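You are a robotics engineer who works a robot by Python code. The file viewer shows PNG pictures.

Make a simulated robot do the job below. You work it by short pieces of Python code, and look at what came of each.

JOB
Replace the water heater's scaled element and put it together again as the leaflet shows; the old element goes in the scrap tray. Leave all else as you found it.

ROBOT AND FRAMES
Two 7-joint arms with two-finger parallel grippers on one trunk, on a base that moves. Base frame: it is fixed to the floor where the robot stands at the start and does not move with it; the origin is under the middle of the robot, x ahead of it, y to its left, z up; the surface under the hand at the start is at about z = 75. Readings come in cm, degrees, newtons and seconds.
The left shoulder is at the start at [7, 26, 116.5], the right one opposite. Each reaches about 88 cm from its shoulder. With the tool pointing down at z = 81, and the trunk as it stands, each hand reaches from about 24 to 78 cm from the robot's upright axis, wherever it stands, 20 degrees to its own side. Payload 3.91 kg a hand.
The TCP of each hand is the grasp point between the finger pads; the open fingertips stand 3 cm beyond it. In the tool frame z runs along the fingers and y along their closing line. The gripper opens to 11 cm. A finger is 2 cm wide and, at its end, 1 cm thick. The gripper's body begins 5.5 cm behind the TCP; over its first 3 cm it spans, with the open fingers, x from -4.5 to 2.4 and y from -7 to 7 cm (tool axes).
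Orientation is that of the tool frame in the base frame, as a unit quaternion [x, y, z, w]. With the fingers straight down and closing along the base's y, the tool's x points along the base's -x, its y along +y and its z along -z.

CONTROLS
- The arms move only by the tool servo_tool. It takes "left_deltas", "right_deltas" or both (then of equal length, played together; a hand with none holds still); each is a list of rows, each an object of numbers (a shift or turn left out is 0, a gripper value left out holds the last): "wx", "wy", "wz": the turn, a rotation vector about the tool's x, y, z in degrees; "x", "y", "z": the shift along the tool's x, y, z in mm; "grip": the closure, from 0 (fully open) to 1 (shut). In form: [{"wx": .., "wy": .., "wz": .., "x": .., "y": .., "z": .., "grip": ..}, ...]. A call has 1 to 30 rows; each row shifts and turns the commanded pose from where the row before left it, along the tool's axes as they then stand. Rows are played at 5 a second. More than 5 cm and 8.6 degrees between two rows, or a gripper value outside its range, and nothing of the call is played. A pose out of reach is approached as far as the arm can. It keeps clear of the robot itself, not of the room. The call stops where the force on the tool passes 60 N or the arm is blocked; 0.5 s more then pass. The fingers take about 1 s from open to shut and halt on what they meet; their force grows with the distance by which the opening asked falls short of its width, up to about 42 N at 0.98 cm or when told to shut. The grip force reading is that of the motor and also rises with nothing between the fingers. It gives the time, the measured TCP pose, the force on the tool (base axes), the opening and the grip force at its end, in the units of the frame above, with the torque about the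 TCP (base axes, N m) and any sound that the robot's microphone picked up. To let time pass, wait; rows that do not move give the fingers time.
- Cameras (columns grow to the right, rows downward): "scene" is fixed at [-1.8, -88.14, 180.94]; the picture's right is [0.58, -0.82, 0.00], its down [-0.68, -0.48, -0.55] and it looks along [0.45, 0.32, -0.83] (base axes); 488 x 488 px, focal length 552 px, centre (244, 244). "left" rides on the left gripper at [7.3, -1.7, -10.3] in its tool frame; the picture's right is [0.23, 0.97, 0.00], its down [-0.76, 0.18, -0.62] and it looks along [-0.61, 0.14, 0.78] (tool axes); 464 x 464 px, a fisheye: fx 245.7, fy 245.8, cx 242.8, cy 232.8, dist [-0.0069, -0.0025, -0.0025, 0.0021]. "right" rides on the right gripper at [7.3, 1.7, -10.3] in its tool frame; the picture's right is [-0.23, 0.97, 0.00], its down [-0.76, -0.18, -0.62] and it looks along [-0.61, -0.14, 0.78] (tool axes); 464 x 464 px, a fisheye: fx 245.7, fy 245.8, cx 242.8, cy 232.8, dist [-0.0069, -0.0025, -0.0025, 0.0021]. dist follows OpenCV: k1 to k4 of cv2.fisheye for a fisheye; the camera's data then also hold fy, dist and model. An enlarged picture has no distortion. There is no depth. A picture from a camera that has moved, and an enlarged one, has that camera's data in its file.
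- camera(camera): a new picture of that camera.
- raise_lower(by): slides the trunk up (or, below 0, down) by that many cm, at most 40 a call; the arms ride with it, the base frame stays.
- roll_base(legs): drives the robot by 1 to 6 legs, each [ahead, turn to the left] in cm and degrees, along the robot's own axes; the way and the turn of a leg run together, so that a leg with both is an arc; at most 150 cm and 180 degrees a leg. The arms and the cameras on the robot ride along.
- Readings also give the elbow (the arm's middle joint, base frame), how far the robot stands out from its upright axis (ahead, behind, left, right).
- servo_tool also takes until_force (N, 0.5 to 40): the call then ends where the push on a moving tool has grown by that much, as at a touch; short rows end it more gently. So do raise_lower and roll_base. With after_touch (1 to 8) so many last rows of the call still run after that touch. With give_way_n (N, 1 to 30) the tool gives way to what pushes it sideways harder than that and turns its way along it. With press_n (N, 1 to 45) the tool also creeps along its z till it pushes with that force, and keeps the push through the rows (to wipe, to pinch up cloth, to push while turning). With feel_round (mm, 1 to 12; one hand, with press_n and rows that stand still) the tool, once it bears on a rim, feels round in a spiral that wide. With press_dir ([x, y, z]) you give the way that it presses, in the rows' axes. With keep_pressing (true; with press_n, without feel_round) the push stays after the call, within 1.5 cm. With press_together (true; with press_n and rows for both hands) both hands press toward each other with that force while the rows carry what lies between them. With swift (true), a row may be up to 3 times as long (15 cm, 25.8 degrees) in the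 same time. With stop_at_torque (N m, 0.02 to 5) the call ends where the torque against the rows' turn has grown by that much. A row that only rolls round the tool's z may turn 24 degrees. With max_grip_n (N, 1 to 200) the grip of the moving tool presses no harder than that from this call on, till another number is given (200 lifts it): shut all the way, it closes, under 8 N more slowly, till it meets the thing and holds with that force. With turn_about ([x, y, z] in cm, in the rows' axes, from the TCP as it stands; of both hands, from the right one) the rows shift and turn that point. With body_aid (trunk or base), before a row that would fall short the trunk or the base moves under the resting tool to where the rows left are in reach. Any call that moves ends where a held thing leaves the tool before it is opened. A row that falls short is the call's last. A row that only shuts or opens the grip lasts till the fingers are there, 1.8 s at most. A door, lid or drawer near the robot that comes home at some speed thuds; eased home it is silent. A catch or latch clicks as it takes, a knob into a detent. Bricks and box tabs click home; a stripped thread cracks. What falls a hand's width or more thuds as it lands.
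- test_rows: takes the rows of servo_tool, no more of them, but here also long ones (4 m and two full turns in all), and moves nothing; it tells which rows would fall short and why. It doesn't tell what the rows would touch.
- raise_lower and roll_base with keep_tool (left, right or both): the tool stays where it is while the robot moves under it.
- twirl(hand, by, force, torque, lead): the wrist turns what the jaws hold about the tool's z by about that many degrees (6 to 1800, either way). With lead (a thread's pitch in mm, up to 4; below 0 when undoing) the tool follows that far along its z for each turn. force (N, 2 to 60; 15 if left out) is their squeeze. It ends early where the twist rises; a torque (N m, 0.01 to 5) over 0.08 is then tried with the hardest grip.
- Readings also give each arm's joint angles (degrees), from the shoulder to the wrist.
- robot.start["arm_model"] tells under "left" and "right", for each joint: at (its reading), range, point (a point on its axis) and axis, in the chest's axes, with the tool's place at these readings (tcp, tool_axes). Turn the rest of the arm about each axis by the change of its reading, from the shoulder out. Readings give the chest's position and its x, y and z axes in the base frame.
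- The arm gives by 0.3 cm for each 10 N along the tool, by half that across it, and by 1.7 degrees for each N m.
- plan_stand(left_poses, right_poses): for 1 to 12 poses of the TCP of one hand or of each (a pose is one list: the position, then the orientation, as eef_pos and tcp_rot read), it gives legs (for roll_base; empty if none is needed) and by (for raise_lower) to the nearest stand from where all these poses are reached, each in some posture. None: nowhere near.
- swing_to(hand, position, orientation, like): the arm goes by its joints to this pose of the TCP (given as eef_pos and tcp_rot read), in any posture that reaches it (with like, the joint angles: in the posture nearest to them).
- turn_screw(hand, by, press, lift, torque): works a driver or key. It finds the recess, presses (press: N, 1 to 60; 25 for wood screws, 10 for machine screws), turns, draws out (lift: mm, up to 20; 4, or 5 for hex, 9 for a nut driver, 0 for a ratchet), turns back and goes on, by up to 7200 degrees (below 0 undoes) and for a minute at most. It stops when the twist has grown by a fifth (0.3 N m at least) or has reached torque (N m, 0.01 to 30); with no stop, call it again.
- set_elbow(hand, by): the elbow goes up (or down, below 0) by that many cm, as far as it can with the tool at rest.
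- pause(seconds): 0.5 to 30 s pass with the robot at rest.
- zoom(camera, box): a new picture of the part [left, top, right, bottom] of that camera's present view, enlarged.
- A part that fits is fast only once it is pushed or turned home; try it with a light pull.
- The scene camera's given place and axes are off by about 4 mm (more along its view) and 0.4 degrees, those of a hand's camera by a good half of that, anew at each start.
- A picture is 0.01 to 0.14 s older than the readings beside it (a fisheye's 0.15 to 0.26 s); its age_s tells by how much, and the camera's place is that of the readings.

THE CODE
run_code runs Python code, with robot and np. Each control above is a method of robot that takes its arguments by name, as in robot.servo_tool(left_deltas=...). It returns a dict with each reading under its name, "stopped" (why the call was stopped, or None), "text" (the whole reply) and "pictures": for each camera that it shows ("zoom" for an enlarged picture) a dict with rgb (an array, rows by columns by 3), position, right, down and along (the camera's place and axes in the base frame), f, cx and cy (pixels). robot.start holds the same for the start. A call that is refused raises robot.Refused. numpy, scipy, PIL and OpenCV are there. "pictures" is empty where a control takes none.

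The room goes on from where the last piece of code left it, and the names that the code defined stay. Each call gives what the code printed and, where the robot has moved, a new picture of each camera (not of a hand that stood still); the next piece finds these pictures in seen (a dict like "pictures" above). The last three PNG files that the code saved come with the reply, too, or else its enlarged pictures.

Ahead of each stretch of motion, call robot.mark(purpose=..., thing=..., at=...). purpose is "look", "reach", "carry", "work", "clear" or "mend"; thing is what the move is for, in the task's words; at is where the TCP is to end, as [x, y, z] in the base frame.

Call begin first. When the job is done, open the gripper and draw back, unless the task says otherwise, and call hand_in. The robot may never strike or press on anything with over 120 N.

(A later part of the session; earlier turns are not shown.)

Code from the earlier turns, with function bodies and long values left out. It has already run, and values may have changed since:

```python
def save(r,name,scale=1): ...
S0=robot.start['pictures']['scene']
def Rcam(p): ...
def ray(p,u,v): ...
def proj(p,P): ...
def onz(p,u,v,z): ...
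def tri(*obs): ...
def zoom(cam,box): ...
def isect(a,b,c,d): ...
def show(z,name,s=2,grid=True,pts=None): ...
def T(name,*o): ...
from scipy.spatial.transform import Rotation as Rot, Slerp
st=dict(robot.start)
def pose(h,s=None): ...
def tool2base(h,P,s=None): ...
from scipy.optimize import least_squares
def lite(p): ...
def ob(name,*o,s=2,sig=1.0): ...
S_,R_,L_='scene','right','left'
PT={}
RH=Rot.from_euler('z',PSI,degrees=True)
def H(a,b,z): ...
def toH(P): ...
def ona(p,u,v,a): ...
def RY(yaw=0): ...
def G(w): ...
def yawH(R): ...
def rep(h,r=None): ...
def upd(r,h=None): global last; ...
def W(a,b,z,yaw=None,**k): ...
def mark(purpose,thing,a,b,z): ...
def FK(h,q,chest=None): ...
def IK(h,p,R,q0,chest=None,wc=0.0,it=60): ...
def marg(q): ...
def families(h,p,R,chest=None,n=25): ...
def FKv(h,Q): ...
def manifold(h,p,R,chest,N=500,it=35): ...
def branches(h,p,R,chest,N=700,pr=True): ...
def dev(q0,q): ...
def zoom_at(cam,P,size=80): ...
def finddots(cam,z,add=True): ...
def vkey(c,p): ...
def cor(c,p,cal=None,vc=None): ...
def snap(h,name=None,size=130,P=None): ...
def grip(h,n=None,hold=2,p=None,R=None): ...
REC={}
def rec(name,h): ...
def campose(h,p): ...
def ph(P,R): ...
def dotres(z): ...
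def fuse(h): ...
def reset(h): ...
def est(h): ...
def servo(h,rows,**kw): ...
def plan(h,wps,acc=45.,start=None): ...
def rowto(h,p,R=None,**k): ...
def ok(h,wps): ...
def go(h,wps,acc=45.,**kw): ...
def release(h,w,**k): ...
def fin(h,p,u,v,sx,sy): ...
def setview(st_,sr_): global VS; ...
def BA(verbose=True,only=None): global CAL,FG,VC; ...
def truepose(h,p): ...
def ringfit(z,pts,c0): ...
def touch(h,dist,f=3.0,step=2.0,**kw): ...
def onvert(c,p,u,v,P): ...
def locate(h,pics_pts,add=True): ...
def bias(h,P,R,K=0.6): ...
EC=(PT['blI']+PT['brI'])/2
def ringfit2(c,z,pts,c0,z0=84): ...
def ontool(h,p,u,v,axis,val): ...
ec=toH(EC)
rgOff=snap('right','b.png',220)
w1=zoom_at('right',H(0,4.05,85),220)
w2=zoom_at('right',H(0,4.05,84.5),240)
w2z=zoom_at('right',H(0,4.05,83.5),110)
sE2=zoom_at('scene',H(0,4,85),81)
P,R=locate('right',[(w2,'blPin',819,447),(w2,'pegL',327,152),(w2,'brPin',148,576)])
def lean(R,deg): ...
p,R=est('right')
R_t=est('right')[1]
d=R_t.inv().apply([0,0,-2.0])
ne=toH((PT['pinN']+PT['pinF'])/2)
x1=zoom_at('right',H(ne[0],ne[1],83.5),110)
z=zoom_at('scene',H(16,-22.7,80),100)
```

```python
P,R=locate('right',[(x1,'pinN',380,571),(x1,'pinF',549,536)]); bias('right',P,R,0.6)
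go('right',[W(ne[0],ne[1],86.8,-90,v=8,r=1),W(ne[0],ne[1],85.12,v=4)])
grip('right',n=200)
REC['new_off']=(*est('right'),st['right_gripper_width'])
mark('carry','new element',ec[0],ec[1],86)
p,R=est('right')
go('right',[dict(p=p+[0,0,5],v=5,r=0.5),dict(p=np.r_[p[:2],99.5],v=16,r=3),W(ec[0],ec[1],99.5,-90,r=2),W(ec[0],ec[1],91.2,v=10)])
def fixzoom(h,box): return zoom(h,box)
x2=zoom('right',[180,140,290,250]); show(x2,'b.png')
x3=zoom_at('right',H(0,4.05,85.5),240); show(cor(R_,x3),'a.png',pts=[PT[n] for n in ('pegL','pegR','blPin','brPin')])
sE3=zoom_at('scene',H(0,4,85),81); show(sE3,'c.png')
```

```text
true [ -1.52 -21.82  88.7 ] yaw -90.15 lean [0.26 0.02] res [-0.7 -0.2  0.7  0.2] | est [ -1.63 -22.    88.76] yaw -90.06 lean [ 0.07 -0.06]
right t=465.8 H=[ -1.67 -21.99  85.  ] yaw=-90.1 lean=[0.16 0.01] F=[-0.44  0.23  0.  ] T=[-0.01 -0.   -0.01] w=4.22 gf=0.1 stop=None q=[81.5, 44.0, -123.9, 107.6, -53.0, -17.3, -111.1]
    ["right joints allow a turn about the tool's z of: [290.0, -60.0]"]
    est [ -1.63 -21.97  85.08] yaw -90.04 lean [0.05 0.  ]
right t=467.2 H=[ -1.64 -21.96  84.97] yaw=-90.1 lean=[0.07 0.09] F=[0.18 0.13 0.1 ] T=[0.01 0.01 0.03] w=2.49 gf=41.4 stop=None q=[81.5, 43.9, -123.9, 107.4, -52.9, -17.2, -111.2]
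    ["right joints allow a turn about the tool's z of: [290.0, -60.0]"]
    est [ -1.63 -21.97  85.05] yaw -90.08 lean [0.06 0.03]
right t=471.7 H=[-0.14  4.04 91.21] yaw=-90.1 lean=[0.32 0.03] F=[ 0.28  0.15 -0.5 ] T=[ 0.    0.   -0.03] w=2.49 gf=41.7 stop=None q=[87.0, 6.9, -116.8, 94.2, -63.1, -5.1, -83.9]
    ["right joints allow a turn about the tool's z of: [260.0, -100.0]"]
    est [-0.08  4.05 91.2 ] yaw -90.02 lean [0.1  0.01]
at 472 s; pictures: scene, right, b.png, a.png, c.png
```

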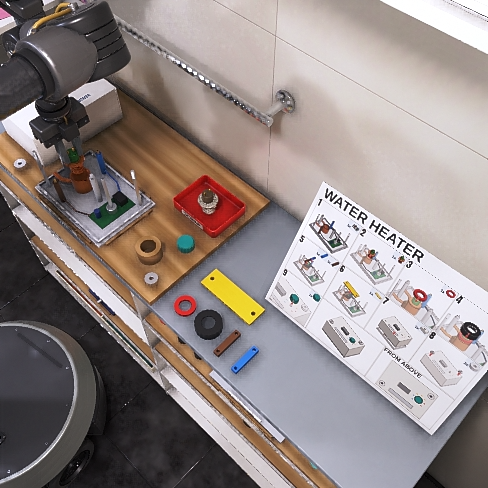

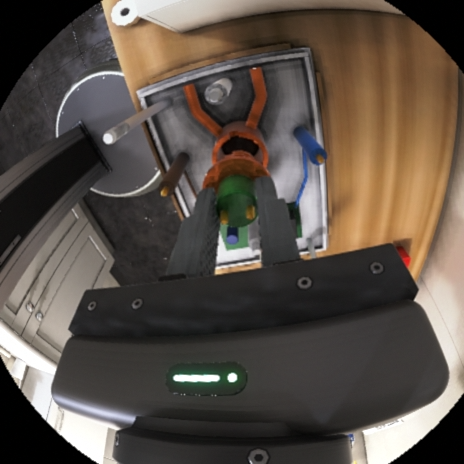

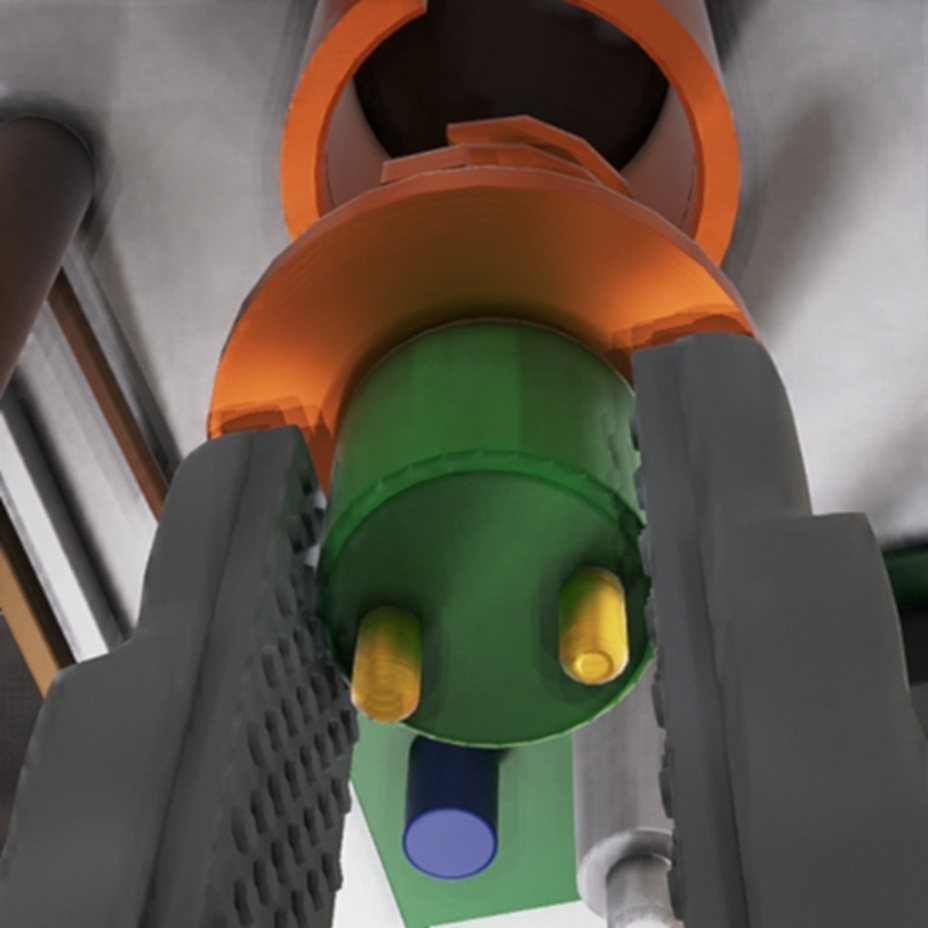

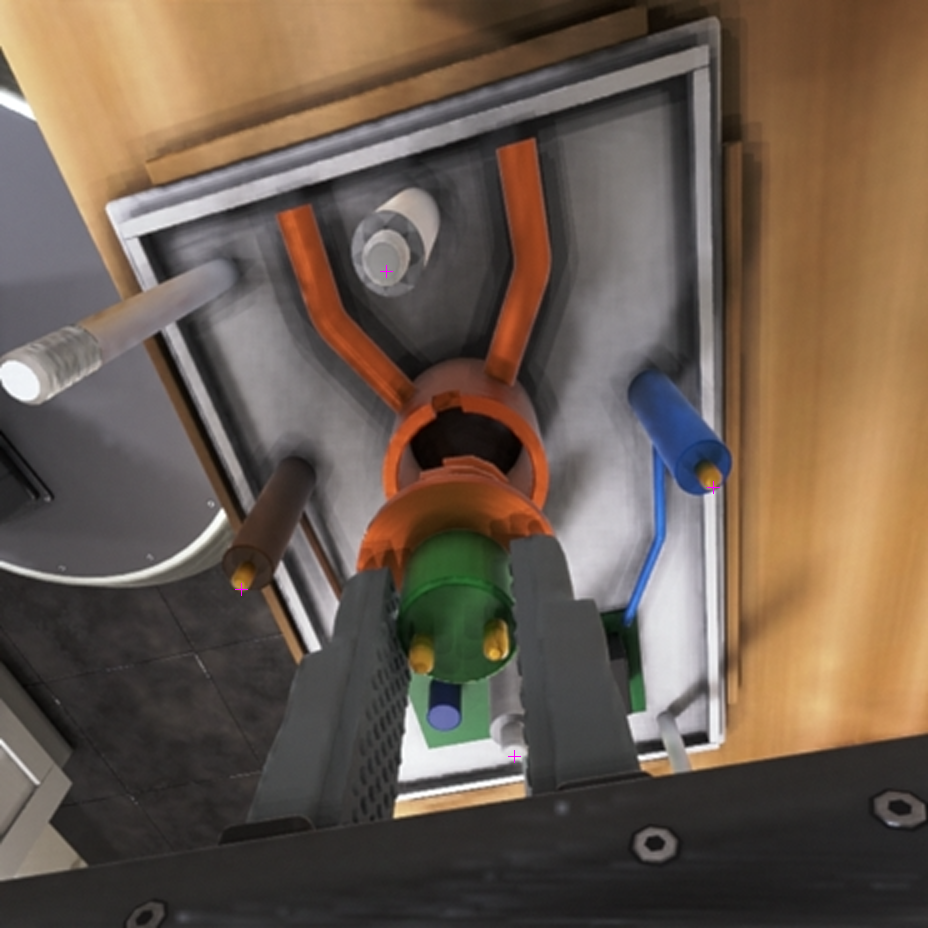

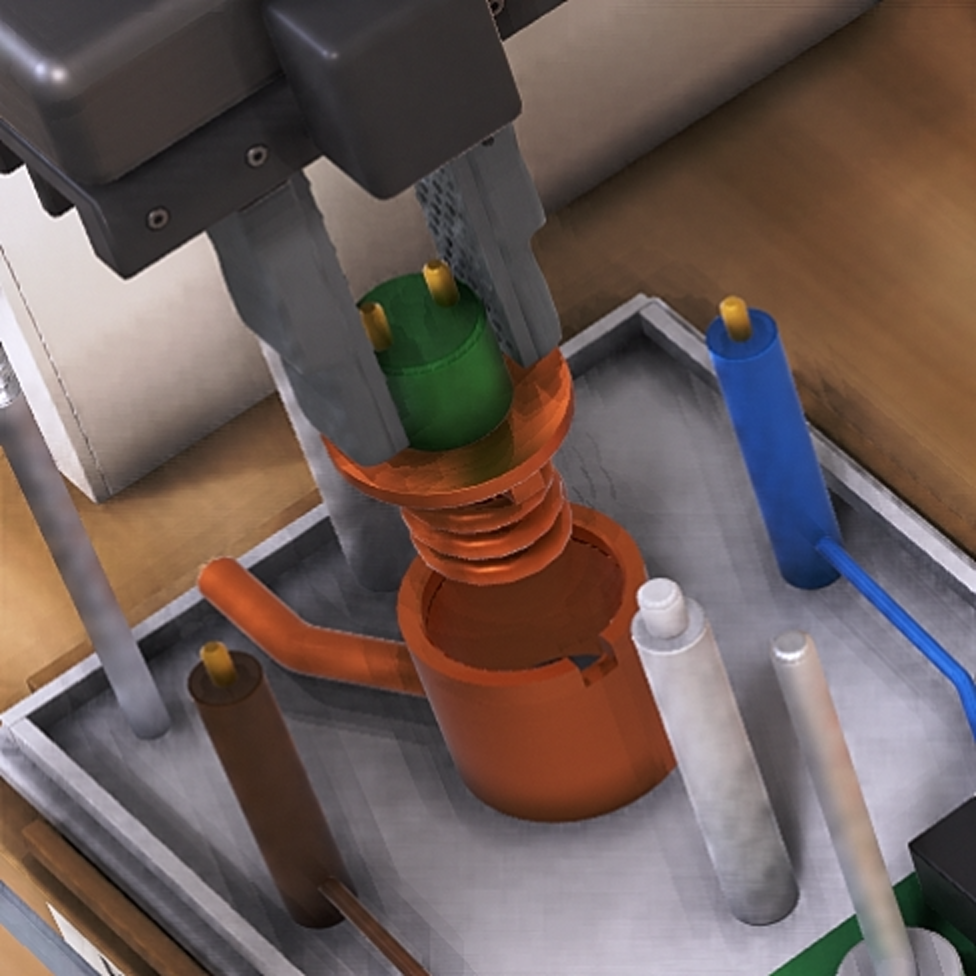

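```python
def projtool(h,p,X):
    P,R=campose(h,p); return proj(cor(h,p,vc={}),P+R.apply(X))*2
def inhand_shift(h,ref,new,prior=(0.3,0.3,0.3,1,1,3)):
    """ref: (pic,u,v,ztool); new: (pic,u,v). Rigid move of the part in the tool frame"""
    X=np.array([ontool(h,p,u,v,2,z) for p,u,v,z in ref]); c=X.mean(0)*[0,0,1]
    def f(x):
        Y=Rot.from_rotvec(np.radians(x[3:])).apply(X-c)+c+x[:3]
        return np.r_[np.concatenate([(projtool(h,p,y)-[u,v])/2 for (p,u,v),y in zip(new,Y)]),x/np.array(prior)]
    s=least_squares(f,np.zeros(6)); print('ref pts',X.round(2).tolist()); print('shift',s.x,'res',s.fun[:-6].round(1))
    Rr=Rot.from_rotvec(np.radians(s.x[3:])); return c+s.x[:3]-Rr.apply(c),Rr
def target_for(Pref,Rref,t,Rr):
    Rn=Rref*Rr.inv(); return Pref-Rn.apply(t),Rn
t_,Rr=inhand_shift('right',[(w2z,334,641,.53),(w2z,545,605,.53),(w2z,334,90,4.3),(w2z,418,74,4.3),(w2z,450,685,1.45)],[(x2,382,701),(x2,592,663),(x2,382,162),(x2,467,144),(x2,500,747)],prior=(.3,.3,.3,.3,.5,3))
Pt,Rt=target_for(*REC['elem_on_true'],t_,Rr); print('target',ph(Pt,Rt))
P,R=locate('right',[(x3,'blPin',711,481),(x3,'pegL',384,260),(x3,'brPin',240,582),(x3,'studL',19,380)]); bias('right',P,R,0.85)
go('right',[dict(p=Pt+[0,0,3],R=Rt,v=6,r=1),dict(p=Pt+[0,0,0.9],v=3)])
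x4=zoom('right',[180,120,290,230]); show(x4,'b.png')
x5=zoom_at('right',H(0,4.05,85),240); show(cor(R_,x5),'a.png',pts=[PT[n] for n in ('pegL','pegR','blPin','brPin')])
sE4=zoom_at('scene',H(0,4,85),81); show(sE4,'c.png')
```

```text
ref pts [[-0.06, -0.78, 0.53], [-0.08, 0.72, 0.53], [2.38, -0.34, 4.3], [2.35, 0.32, 4.3], [-1.29, -0.26, 1.45]]
shift [-0.02  0.01  0.04 -0.07 -0.56 -0.47] res [ 0.8  0.1 -0.2  0.7  0.4 -0.6 -0.8  0.2 -0.3 -0.4]
target [-0.12  4.   86.  ] yaw -90.64 lean [-0.01  0.41]
true [-0.16  3.97 91.16] yaw -90.06 lean [ 0.23 -0.06] res [ 0.7 -0.6 -0.4  0.2 -0.9  0.2  0.6  0.5] | est [-0.08  4.05 91.2 ] yaw -90.02 lean [0.1  0.01]
right t=473.4 H=[-0.13  4.13 86.9 ] yaw=-90.6 lean=[-0.26  0.22] F=[-0.15  0.28 -1.3 ] T=[-0.01  0.03  0.  ] w=2.49 gf=41.8 stop=None q=[82.3, 5.9, -118.8, 88.5, -59.9, -6.7, -87.6]
    ["right joints allow a turn about the tool's z of: [270.0, -100.0]"]
    est [-0.12  4.04 86.9 ] yaw -90.62 lean [-0.09  0.36]
at 473 s; pictures: scene, right, b.png, a.png, c.png
```

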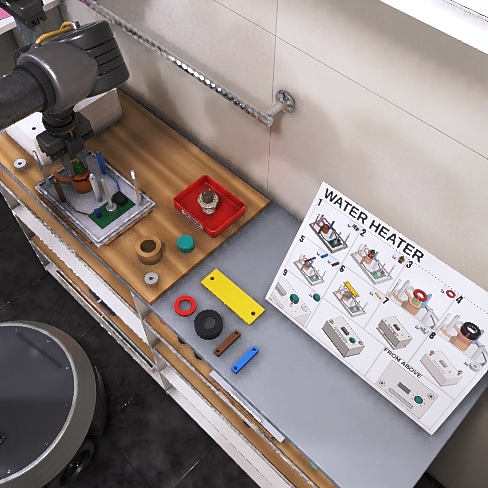

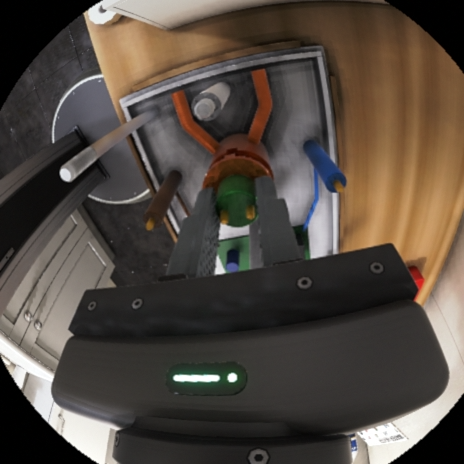

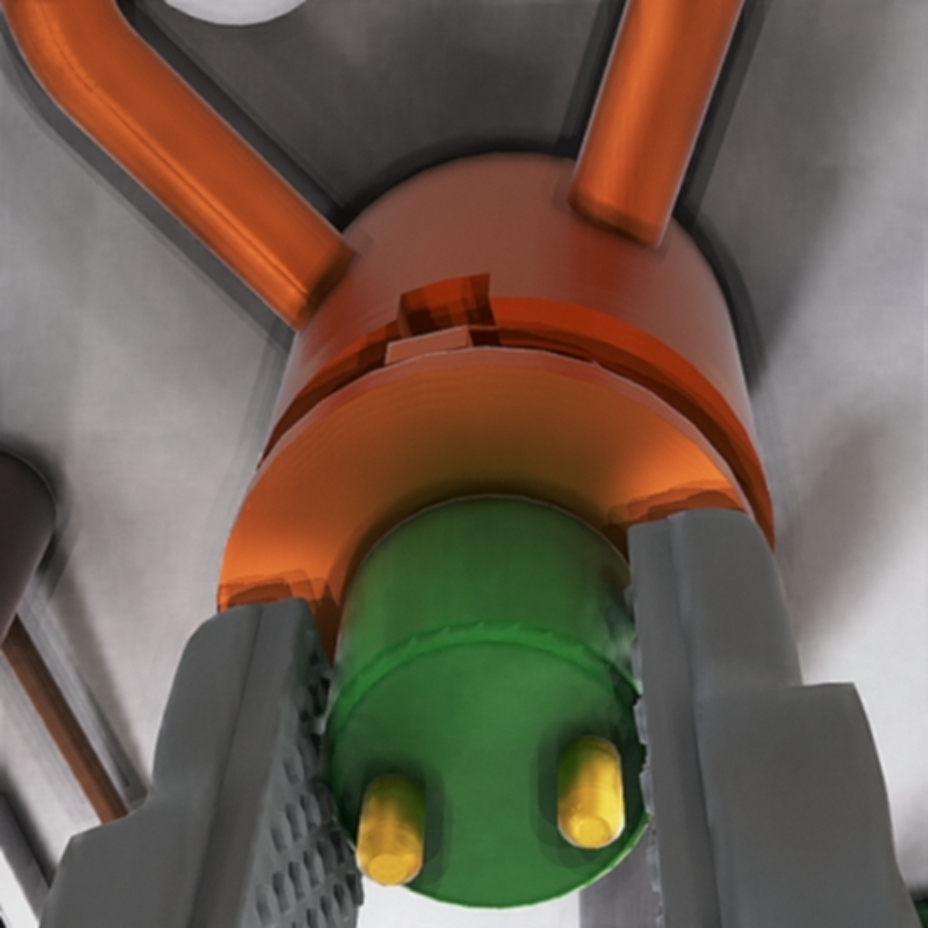

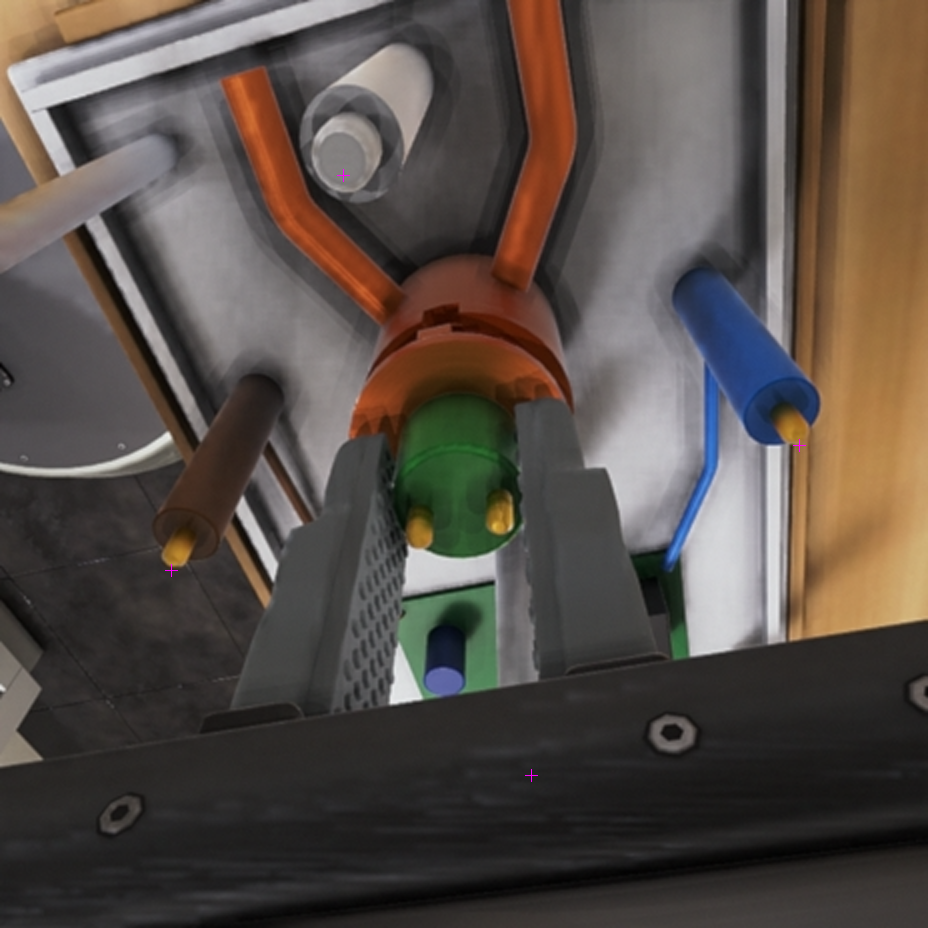

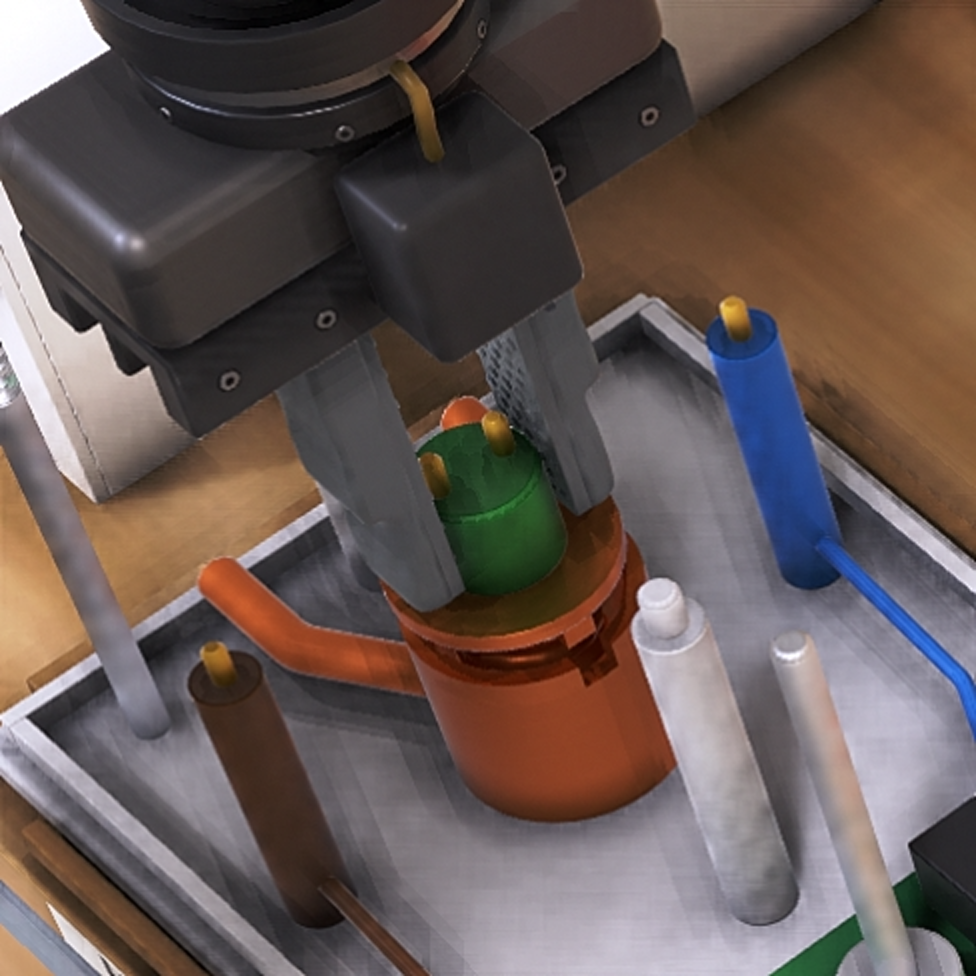

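```python
P,R=locate('right',[(x5,'blPin',794,433),(x5,'pegL',342,157),(x5,'brPin',174,556)]); bias('right',P,R,0.9)
c=cor(R_,x4); zl=toH(P)[2]-4.34
print('lug',[toH(onz(c,u/2,v/2,zl)) for u,v in [(386,342),(469,326)]])
print('notch floor',[toH(onz(c,u/2,v/2,81.55)) for u,v in [(402,293),(489,274)]])
c=cor(R_,w2z); print('old lug',[toH(onz(c,u/2,v/2,81.66)) for u,v in [(334,90),(418,74)]],'notch',[toH(onz(c,u/2,v/2,81.55)) for u,v in [(336,80),(433,58)]])
print('pins',[toH(P+R.apply(q)) for q in ([-0.08,-0.77,0.57],[-0.1,0.73,0.57])],toH(PT['oldN']),toH(PT['oldF']))
c=cor(S_,sE4); print('scene pin',toH(onz(c,494/2,418/2,toH(P)[2]-0.55)),toH(onz(c,511/2,451/2,85.45)))
```

```text
true [-0.13  4.1  87.08] yaw -90.60 lean [-0.18  0.28] res [ 0.9 -0.7  0.1  0.7 -1.   0.6] | est [-0.12  4.04 86.9 ] yaw -90.62 lean [-0.09  0.36]
lug [array([-0.46,  6.47, 82.74]), array([ 0.22,  6.44, 82.74])]
notch floor [array([-0.41,  6.44, 81.55]), array([ 0.35,  6.42, 81.55])]
old lug [array([-0.44,  6.37, 81.66]), array([ 0.22,  6.35, 81.66])] notch [array([-0.42,  6.41, 81.55]), array([ 0.35,  6.4 , 81.55])]
pins [array([-0.9 ,  4.03, 86.51]), array([ 0.6 ,  3.99, 86.51])] [-0.82  4.05 85.45] [ 0.71  4.07 85.42]
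scene pin [ 0.6   3.98 86.53] [ 0.72  4.06 85.45]
at 473 s; pictures: none, as the robot has not moved
```

```python
mark('work','new element',-0.03,4.07,86)
p,R=est('right')
d=R.inv().apply(RH.apply([0.09,-0.02,0]))*10
rows=[dict(x=d[0],y=d[1],z=0.5)]+[{'z':1.5}]*11
r=servo('right',rows,until_force=8)
x6=zoom('right',[180,120,290,230]); show(x6,'b.png')
x7=zoom_at('right',H(0,4.05,85),240); show(cor(R_,x7),'a.png',pts=[PT[n] for n in ('pegL','oldN','oldF','blPin','brPin')])
sE5=zoom_at('scene',H(0,4,85),81); show(sE5,'c.png')
```

```text
right t=476.1 H=[-0.03  4.09 85.95] yaw=-90.6 lean=[0.07 0.09] F=[-0.74  0.19  0.5 ] T=[-0.01  0.01  0.03] w=2.49 gf=41.3 stop=stopped in row 11 (right hand): the force on the tool changed by as much as was asked; the commanded pose now lies on the row's line, as far along as the tool got q=[81.2, 5.5, -119.4, 87.1, -59.4, -7.3, -88.4]
    ["right joints allow a turn about the tool's z of: [270.0, -90.0]", "stopped in row 11 (right hand): the force on the tool changed by as much as was asked; the commanded pose now lies on the row's line, as far along as the tool got"]
    est [-0.03  4.09 85.95] yaw -90.56 lean [0.07 0.09]
at 476 s; pictures: scene, right, b.png, a.png, c.png
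```

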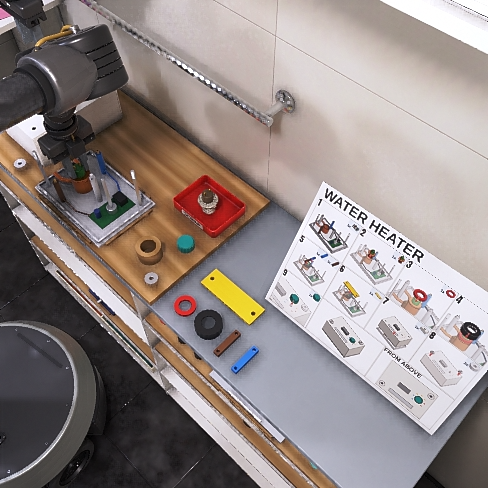

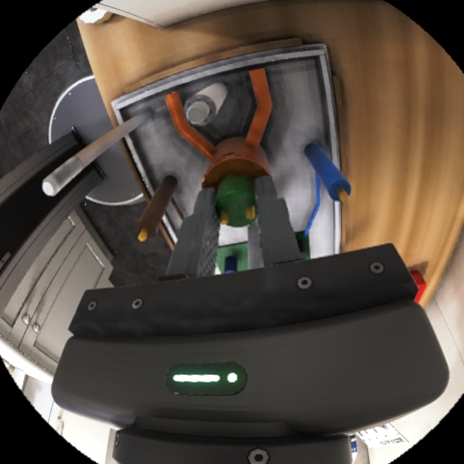

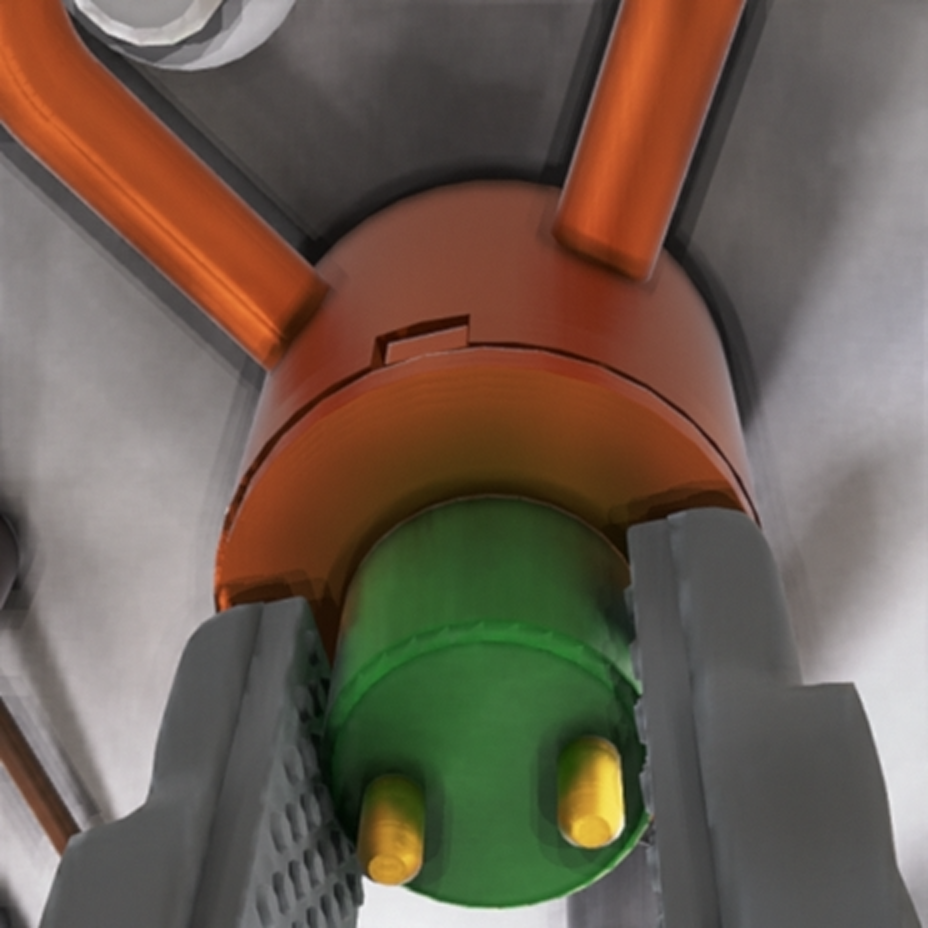

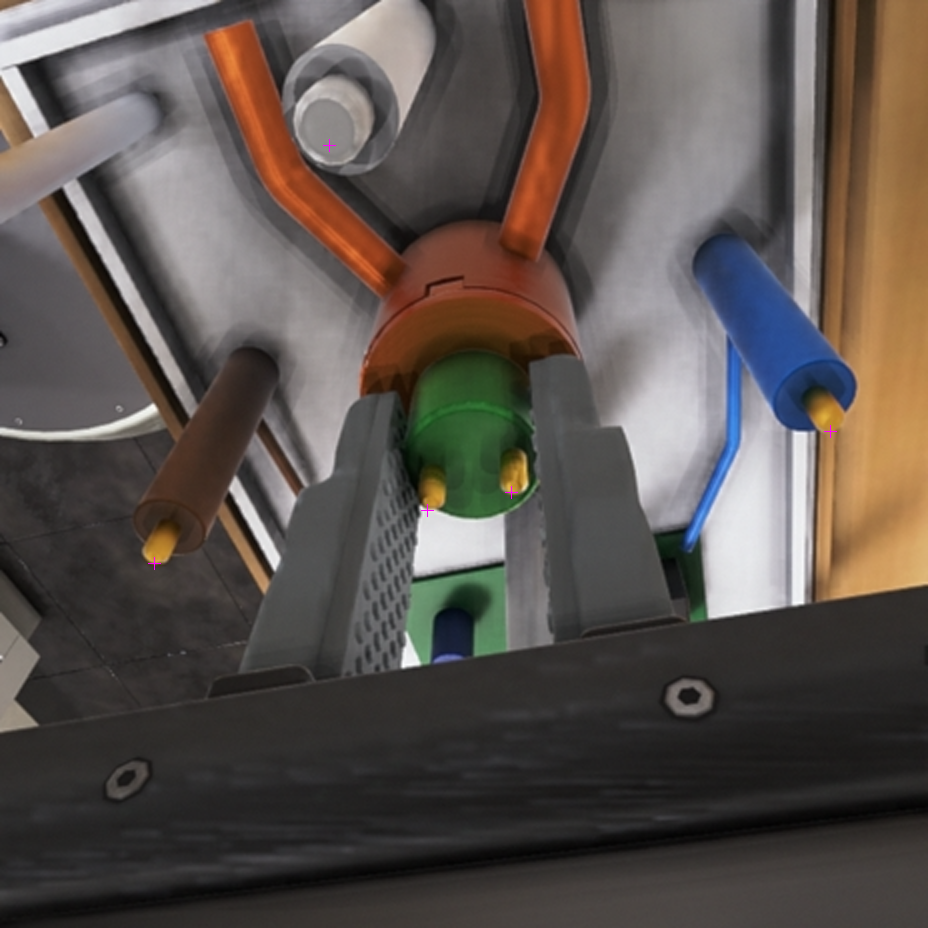

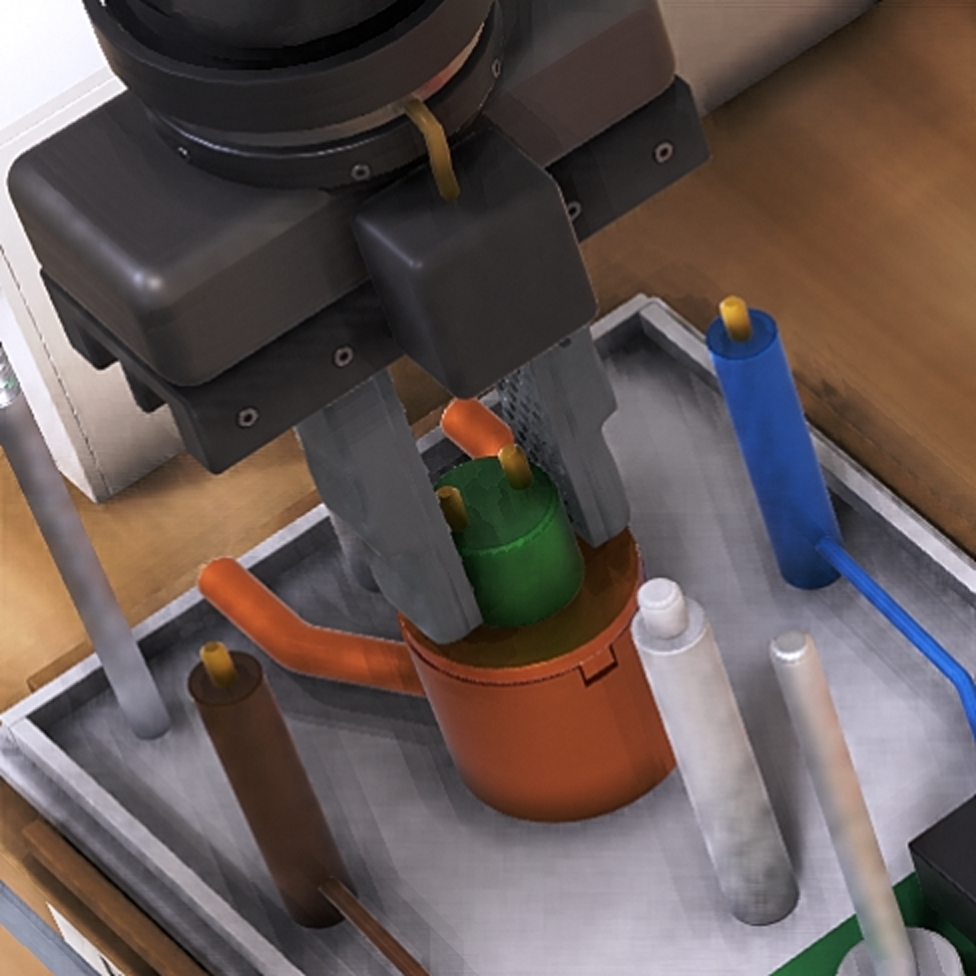

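```python
P,R=locate('right',[(x7,'blPin',829,420),(x7,'pegL',330,126),(x7,'brPin',156,553)]); bias('right',P,R,0.8)
mark('clear','new element',ec[0],ec[1],95)
release('right',4.2)
pr,Rr_,_=REC['ring_off']
mark('reach','red ring',*toH(pr))
go('right',[W(ec[0],ec[1],95.5,v=16,r=2.5),dict(p=np.r_[pr[:2],95],R=Rr_,w=5.8,r=9),dict(p=pr+[0,0,2],r=1),dict(p=pr+[0,0,0.08],v=5)])
grip('right',n=20)
y0=snap('right','b.png',220)
assert 4.4<st['right_gripper_width']<4.8
mark('carry','red ring',ec[0],ec[1],85.45)
p,R=est('right')
go('right',[dict(p=np.r_[p[:2],95],v=18,r=9),W(ec[0],ec[1],95.5,-90,r=2.5),W(ec[0],ec[1],89.6,v=10)])
y1=zoom_at('right',tool2base('right',[1,0,1]),260); show(cor(R_,y1),'a.png',pts=[PT[n] for n in ('pegL','oldN','oldF','blPin','brPin')])
z=zoom_at('scene',H(0,4,85),81); show(z,'c.png')
```

```text
true [-0.03  4.05 85.99] yaw -90.56 lean [0.02 0.09] res [ 0.7 -0.4 -0.1  0.9 -0.7 -0.4] | est [-0.03  4.09 85.95] yaw -90.56 lean [0.07 0.09]
right t=476.6 H=[-0.25  4.1  85.96] yaw=-90.6 lean=[-0.43  0.37] F=[-0.49 -0.08  0.5 ] T=[-0.01 -0.03  0.04] w=4.15 gf=0.0 stop=None q=[81.2, 5.8, -119.2, 87.3, -59.1, -7.1, -88.6]
    ["right joints allow a turn about the tool's z of: [270.0, -90.0]"]
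    est [-0.1   4.07 85.98] yaw -90.56 lean [-0.11  0.18]
right t=481.1 H=[ -4.49 -36.31  78.73] yaw=-90.1 lean=[1.13 0.09] F=[-4.01 -2.16 24.5 ] T=[-0.22 -0.69 -0.06] w=5.73 gf=0.1 stop=None q=[69.1, 60.8, -122.1, 97.2, -39.7, -16.2, -138.7]
    ["right joints allow a turn about the tool's z of: [320.0, -40.0]"]
    est [ -4.53 -36.35  78.15] yaw -89.99 lean [-0.06  0.08]
right t=485.3 H=[ -4.45 -36.15  78.68] yaw=-89.8 lean=[0.22 0.26] F=[ 1.94 -0.09 23.9 ] T=[-0.11 -0.04  0.04] w=0.03 gf=0.1 stop=None q=[69.4, 60.4, -121.9, 96.5, -40.6, -14.8, -138.9]
    ["right joints allow a turn about the tool's z of: [320.0, -40.0]"]
    est [ -4.53 -36.35  78.15] yaw -89.99 lean [-0.06  0.08]
Traceback (most recent call last):
  File "code69", line 10, in <module>
    assert 4.4<st['right_gripper_width']<4.8
           ^^^^^^^^^^^^^^^^^^^^^^^^^^^^^^^^^
AssertionError
at 485 s; pictures: scene, right, b.png
```

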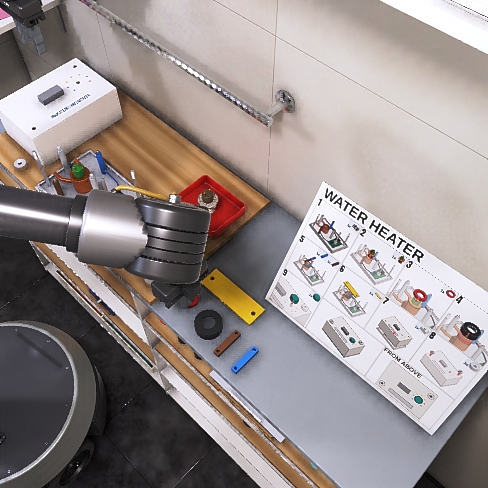

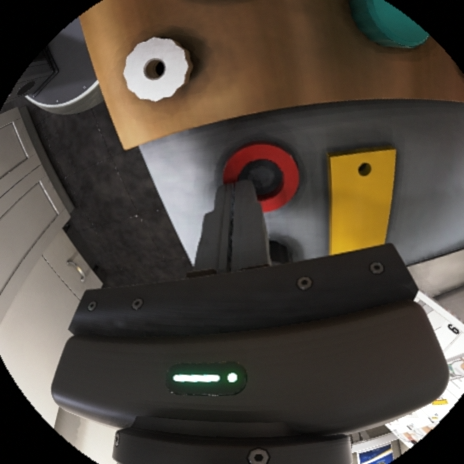

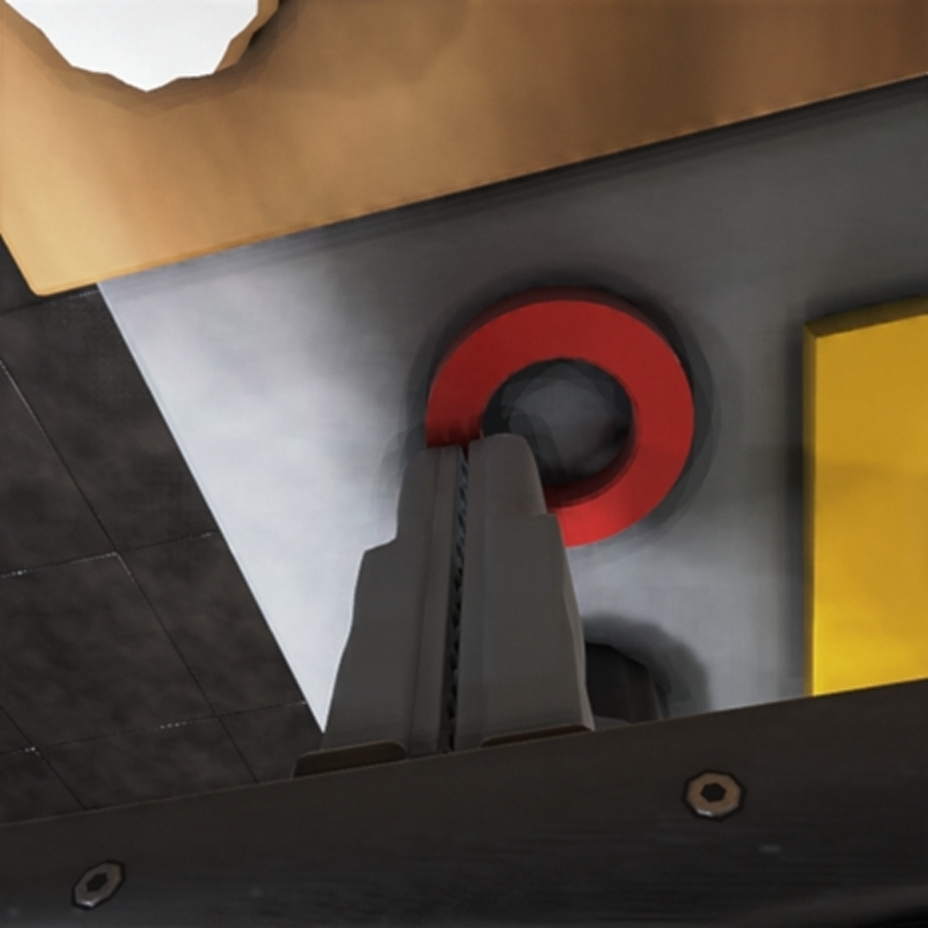

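```python
Sc=cor(S_,S0)
print('ring in earlier scene picture',toH(onz(Sc,185.5,305,75.75)),'black',toH(onz(Sc,207,322,77.3)))
def circfit(c,z,pts,zz):
    zc=cor(c,z); P=np.array([toH(onz(zc,u/2,v/2,zz))[:2] for u,v in pts])
    s=least_squares(lambda x:np.linalg.norm(P-x[:2],axis=1)-x[2],np.r_[P.mean(0),2]); return s.x,s.fun
print('now',circfit(R_,y0,[(427,420),(450,352),(500,312),(560,299),(630,318),(680,368),(694,425),(675,490),(625,532),(575,546)],75.78))
print('at release',circfit(R_,rgOff,[(341,490),(360,432),(410,392),(475,377),(550,396),(596,443),(610,492),(585,560),(530,598),(475,609),(400,588),(357,543)],75.78))
print(ph(*campose('right',y0)),'|',ph(*campose('right',rgOff)))
print('plate corner now',toH(onz(cor(R_,y0),817/2,336/2,75.7)),'then',toH(onz(cor(R_,rgOff),842/2,332/2,75.7)))
```

```text
ring in earlier scene picture [ -4.34 -36.32  75.75] black [ -4.39 -43.1   77.3 ]
now (array([ -2.71, -35.34,   2.37]), array([-0.05,  0.04,  0.04,  0.01, -0.04, -0.04, -0.01,  0.06,  0.03, -0.04]))
at release (array([ -4.48, -36.18,   2.33]), array([ 0.01,  0.01, -0.02, -0.01,  0.02,  0.  ,  0.01, -0.01, -0.02,  0.01,  0.02, -0.02]))
[ -4.37 -36.06  78.8 ] yaw -89.88 lean [0.37 0.29] | [ -4.49 -36.23  78.03] yaw -89.97 lean [0.04 0.22]
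plate corner now [  1.72 -34.55  75.7 ] then [  1.72 -34.49  75.7 ]
at 485 s; pictures: none, as the robot has not moved
```

```python
rg=np.array([-2.77,-35.47])
mark('mend','red ring',rg[0],rg[1],78.15)
go('right',[W(-4.5,-36.3,80.3,-90,v=6,r=0.7),W(rg[0],rg[1],80.8,w=5.6,v=3)])
if st['right_gripper_width']<5.3: servo('right',[{'grip':G(5.6)}])
y0=snap('right','b.png',220)
```

```text
right t=487.0 H=[ -2.72 -35.31  80.64] yaw=-89.8 lean=[-0.03  0.32] F=[ 0.3   0.66 -0.4 ] T=[ 0.   -0.02 -0.02] w=5.56 gf=0.1 stop=None q=[72.2, 60.0, -120.6, 97.4, -44.7, -13.9, -137.1]
    ["right joints allow a turn about the tool's z of: [320.0, -40.0]"]
    est [ -2.76 -35.42  80.75] yaw -89.94 lean [-0.01  0.1 ]
at 487 s; pictures: scene, right, b.png
```

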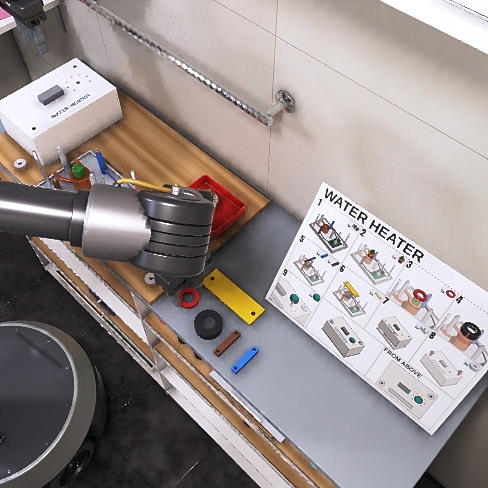

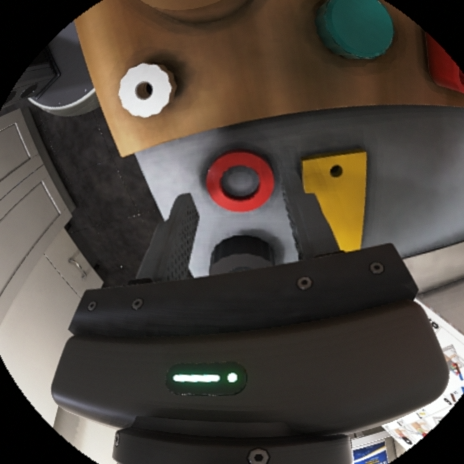

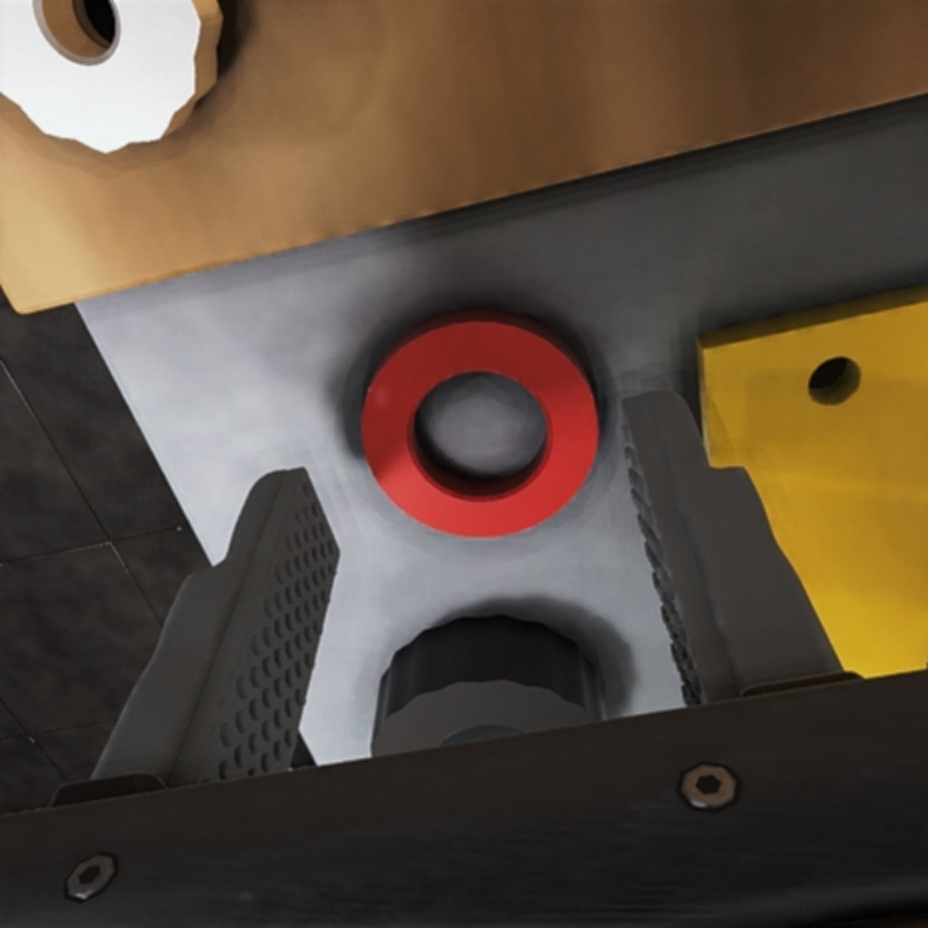

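```python
def circtool(h,z,pts,zt):
    P=np.array([ontool(h,z,u,v,2,zt)[:2] for u,v in pts])
    s=least_squares(lambda x:np.linalg.norm(P-x[:2],axis=1)-x[2],np.r_[P.mean(0),2]); return s.x,np.abs(s.fun).max()
c_,e_=circtool('right',y0,[(361,428),(377,372),(420,335),(480,321),(545,338),(586,380),(599,428),(580,485),(535,524),(480,538),(420,523),(378,483)],80.72-75.78); print(c_,e_)
p,R=est('right'); tgt=p+R.apply([c_[0],c_[1],0]); tgt[2]=78.18; print(toH(tgt))
mark('reach','red ring',*toH(tgt))
r=go('right',[dict(p=tgt+[0,0,1.4],R=RY(-90),v=4,r=0.3),dict(p=tgt,v=3)],until_force=5)
assert r['stopped'] is None
grip('right',n=20)
y0=snap('right','b.png',220)
assert 4.4<st['right_gripper_width']<4.8
mark('carry','red ring',ec[0],ec[1],85.45)
p,R=est('right')
go('right',[dict(p=np.r_[p[:2],96],v=16,r=8),W(ec[0],ec[1],96,-90,v=18,r=2.5),W(ec[0],ec[1],89.8,v=7)],acc=30)
y1=zoom_at('right',tool2base('right',[1,0,1]),260); show(cor(R_,y1),'a.png',pts=[PT[n] for n in ('pegL','oldN','oldF','blPin','brPin')])
z=zoom_at('scene',H(0,4,85),81); show(z,'c.png')
```

```text
[-0.17  0.09  2.39] 0.029653832155567272
[ -2.66 -35.59  78.18]
right t=488.6 H=[ -2.68 -35.53  77.98] yaw=-89.8 lean=[-0.03  0.32] F=[ 1.53 -0.06  1.9 ] T=[-0.02 -0.   -0.02] w=5.55 gf=0.2 stop=None q=[68.7, 57.9, -120.7, 92.9, -41.2, -13.1, -138.9]
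    ["right joints allow a turn about the tool's z of: [320.0, -40.0]"]
    est [ -2.67 -35.57  78.12] yaw -89.94 lean [-0.01  0.1 ]
right t=489.9 H=[ -2.73 -35.49  77.98] yaw=-89.7 lean=[0.06 0.25] F=[-0.28  0.46 -0.4 ] T=[-0.06  0.02  0.  ] w=4.49 gf=19.9 stop=None q=[68.7, 57.9, -120.7, 93.0, -41.3, -13.2, -138.9]
    ["right joints allow a turn about the tool's z of: [320.0, -40.0]"]
    est [ -2.69 -35.54  78.07] yaw -89.85 lean [0.01 0.15]
right t=494.7 H=[ 0.11  4.04 89.87] yaw=-90.2 lean=[-0.26  0.22] F=[-0.4  -0.67 -0.3 ] T=[-0.01 -0.02 -0.02] w=4.49 gf=20.1 stop=None q=[83.5, 7.8, -113.5, 91.6, -65.6, -6.9, -87.1]
    ["right joints allow a turn about the tool's z of: [260.0, -100.0]"]
    est [-0.    4.05 89.82] yaw -90.07 lean [-0.08  0.07]
at 495 s; pictures: scene, right, b.png, a.png, c.png
```

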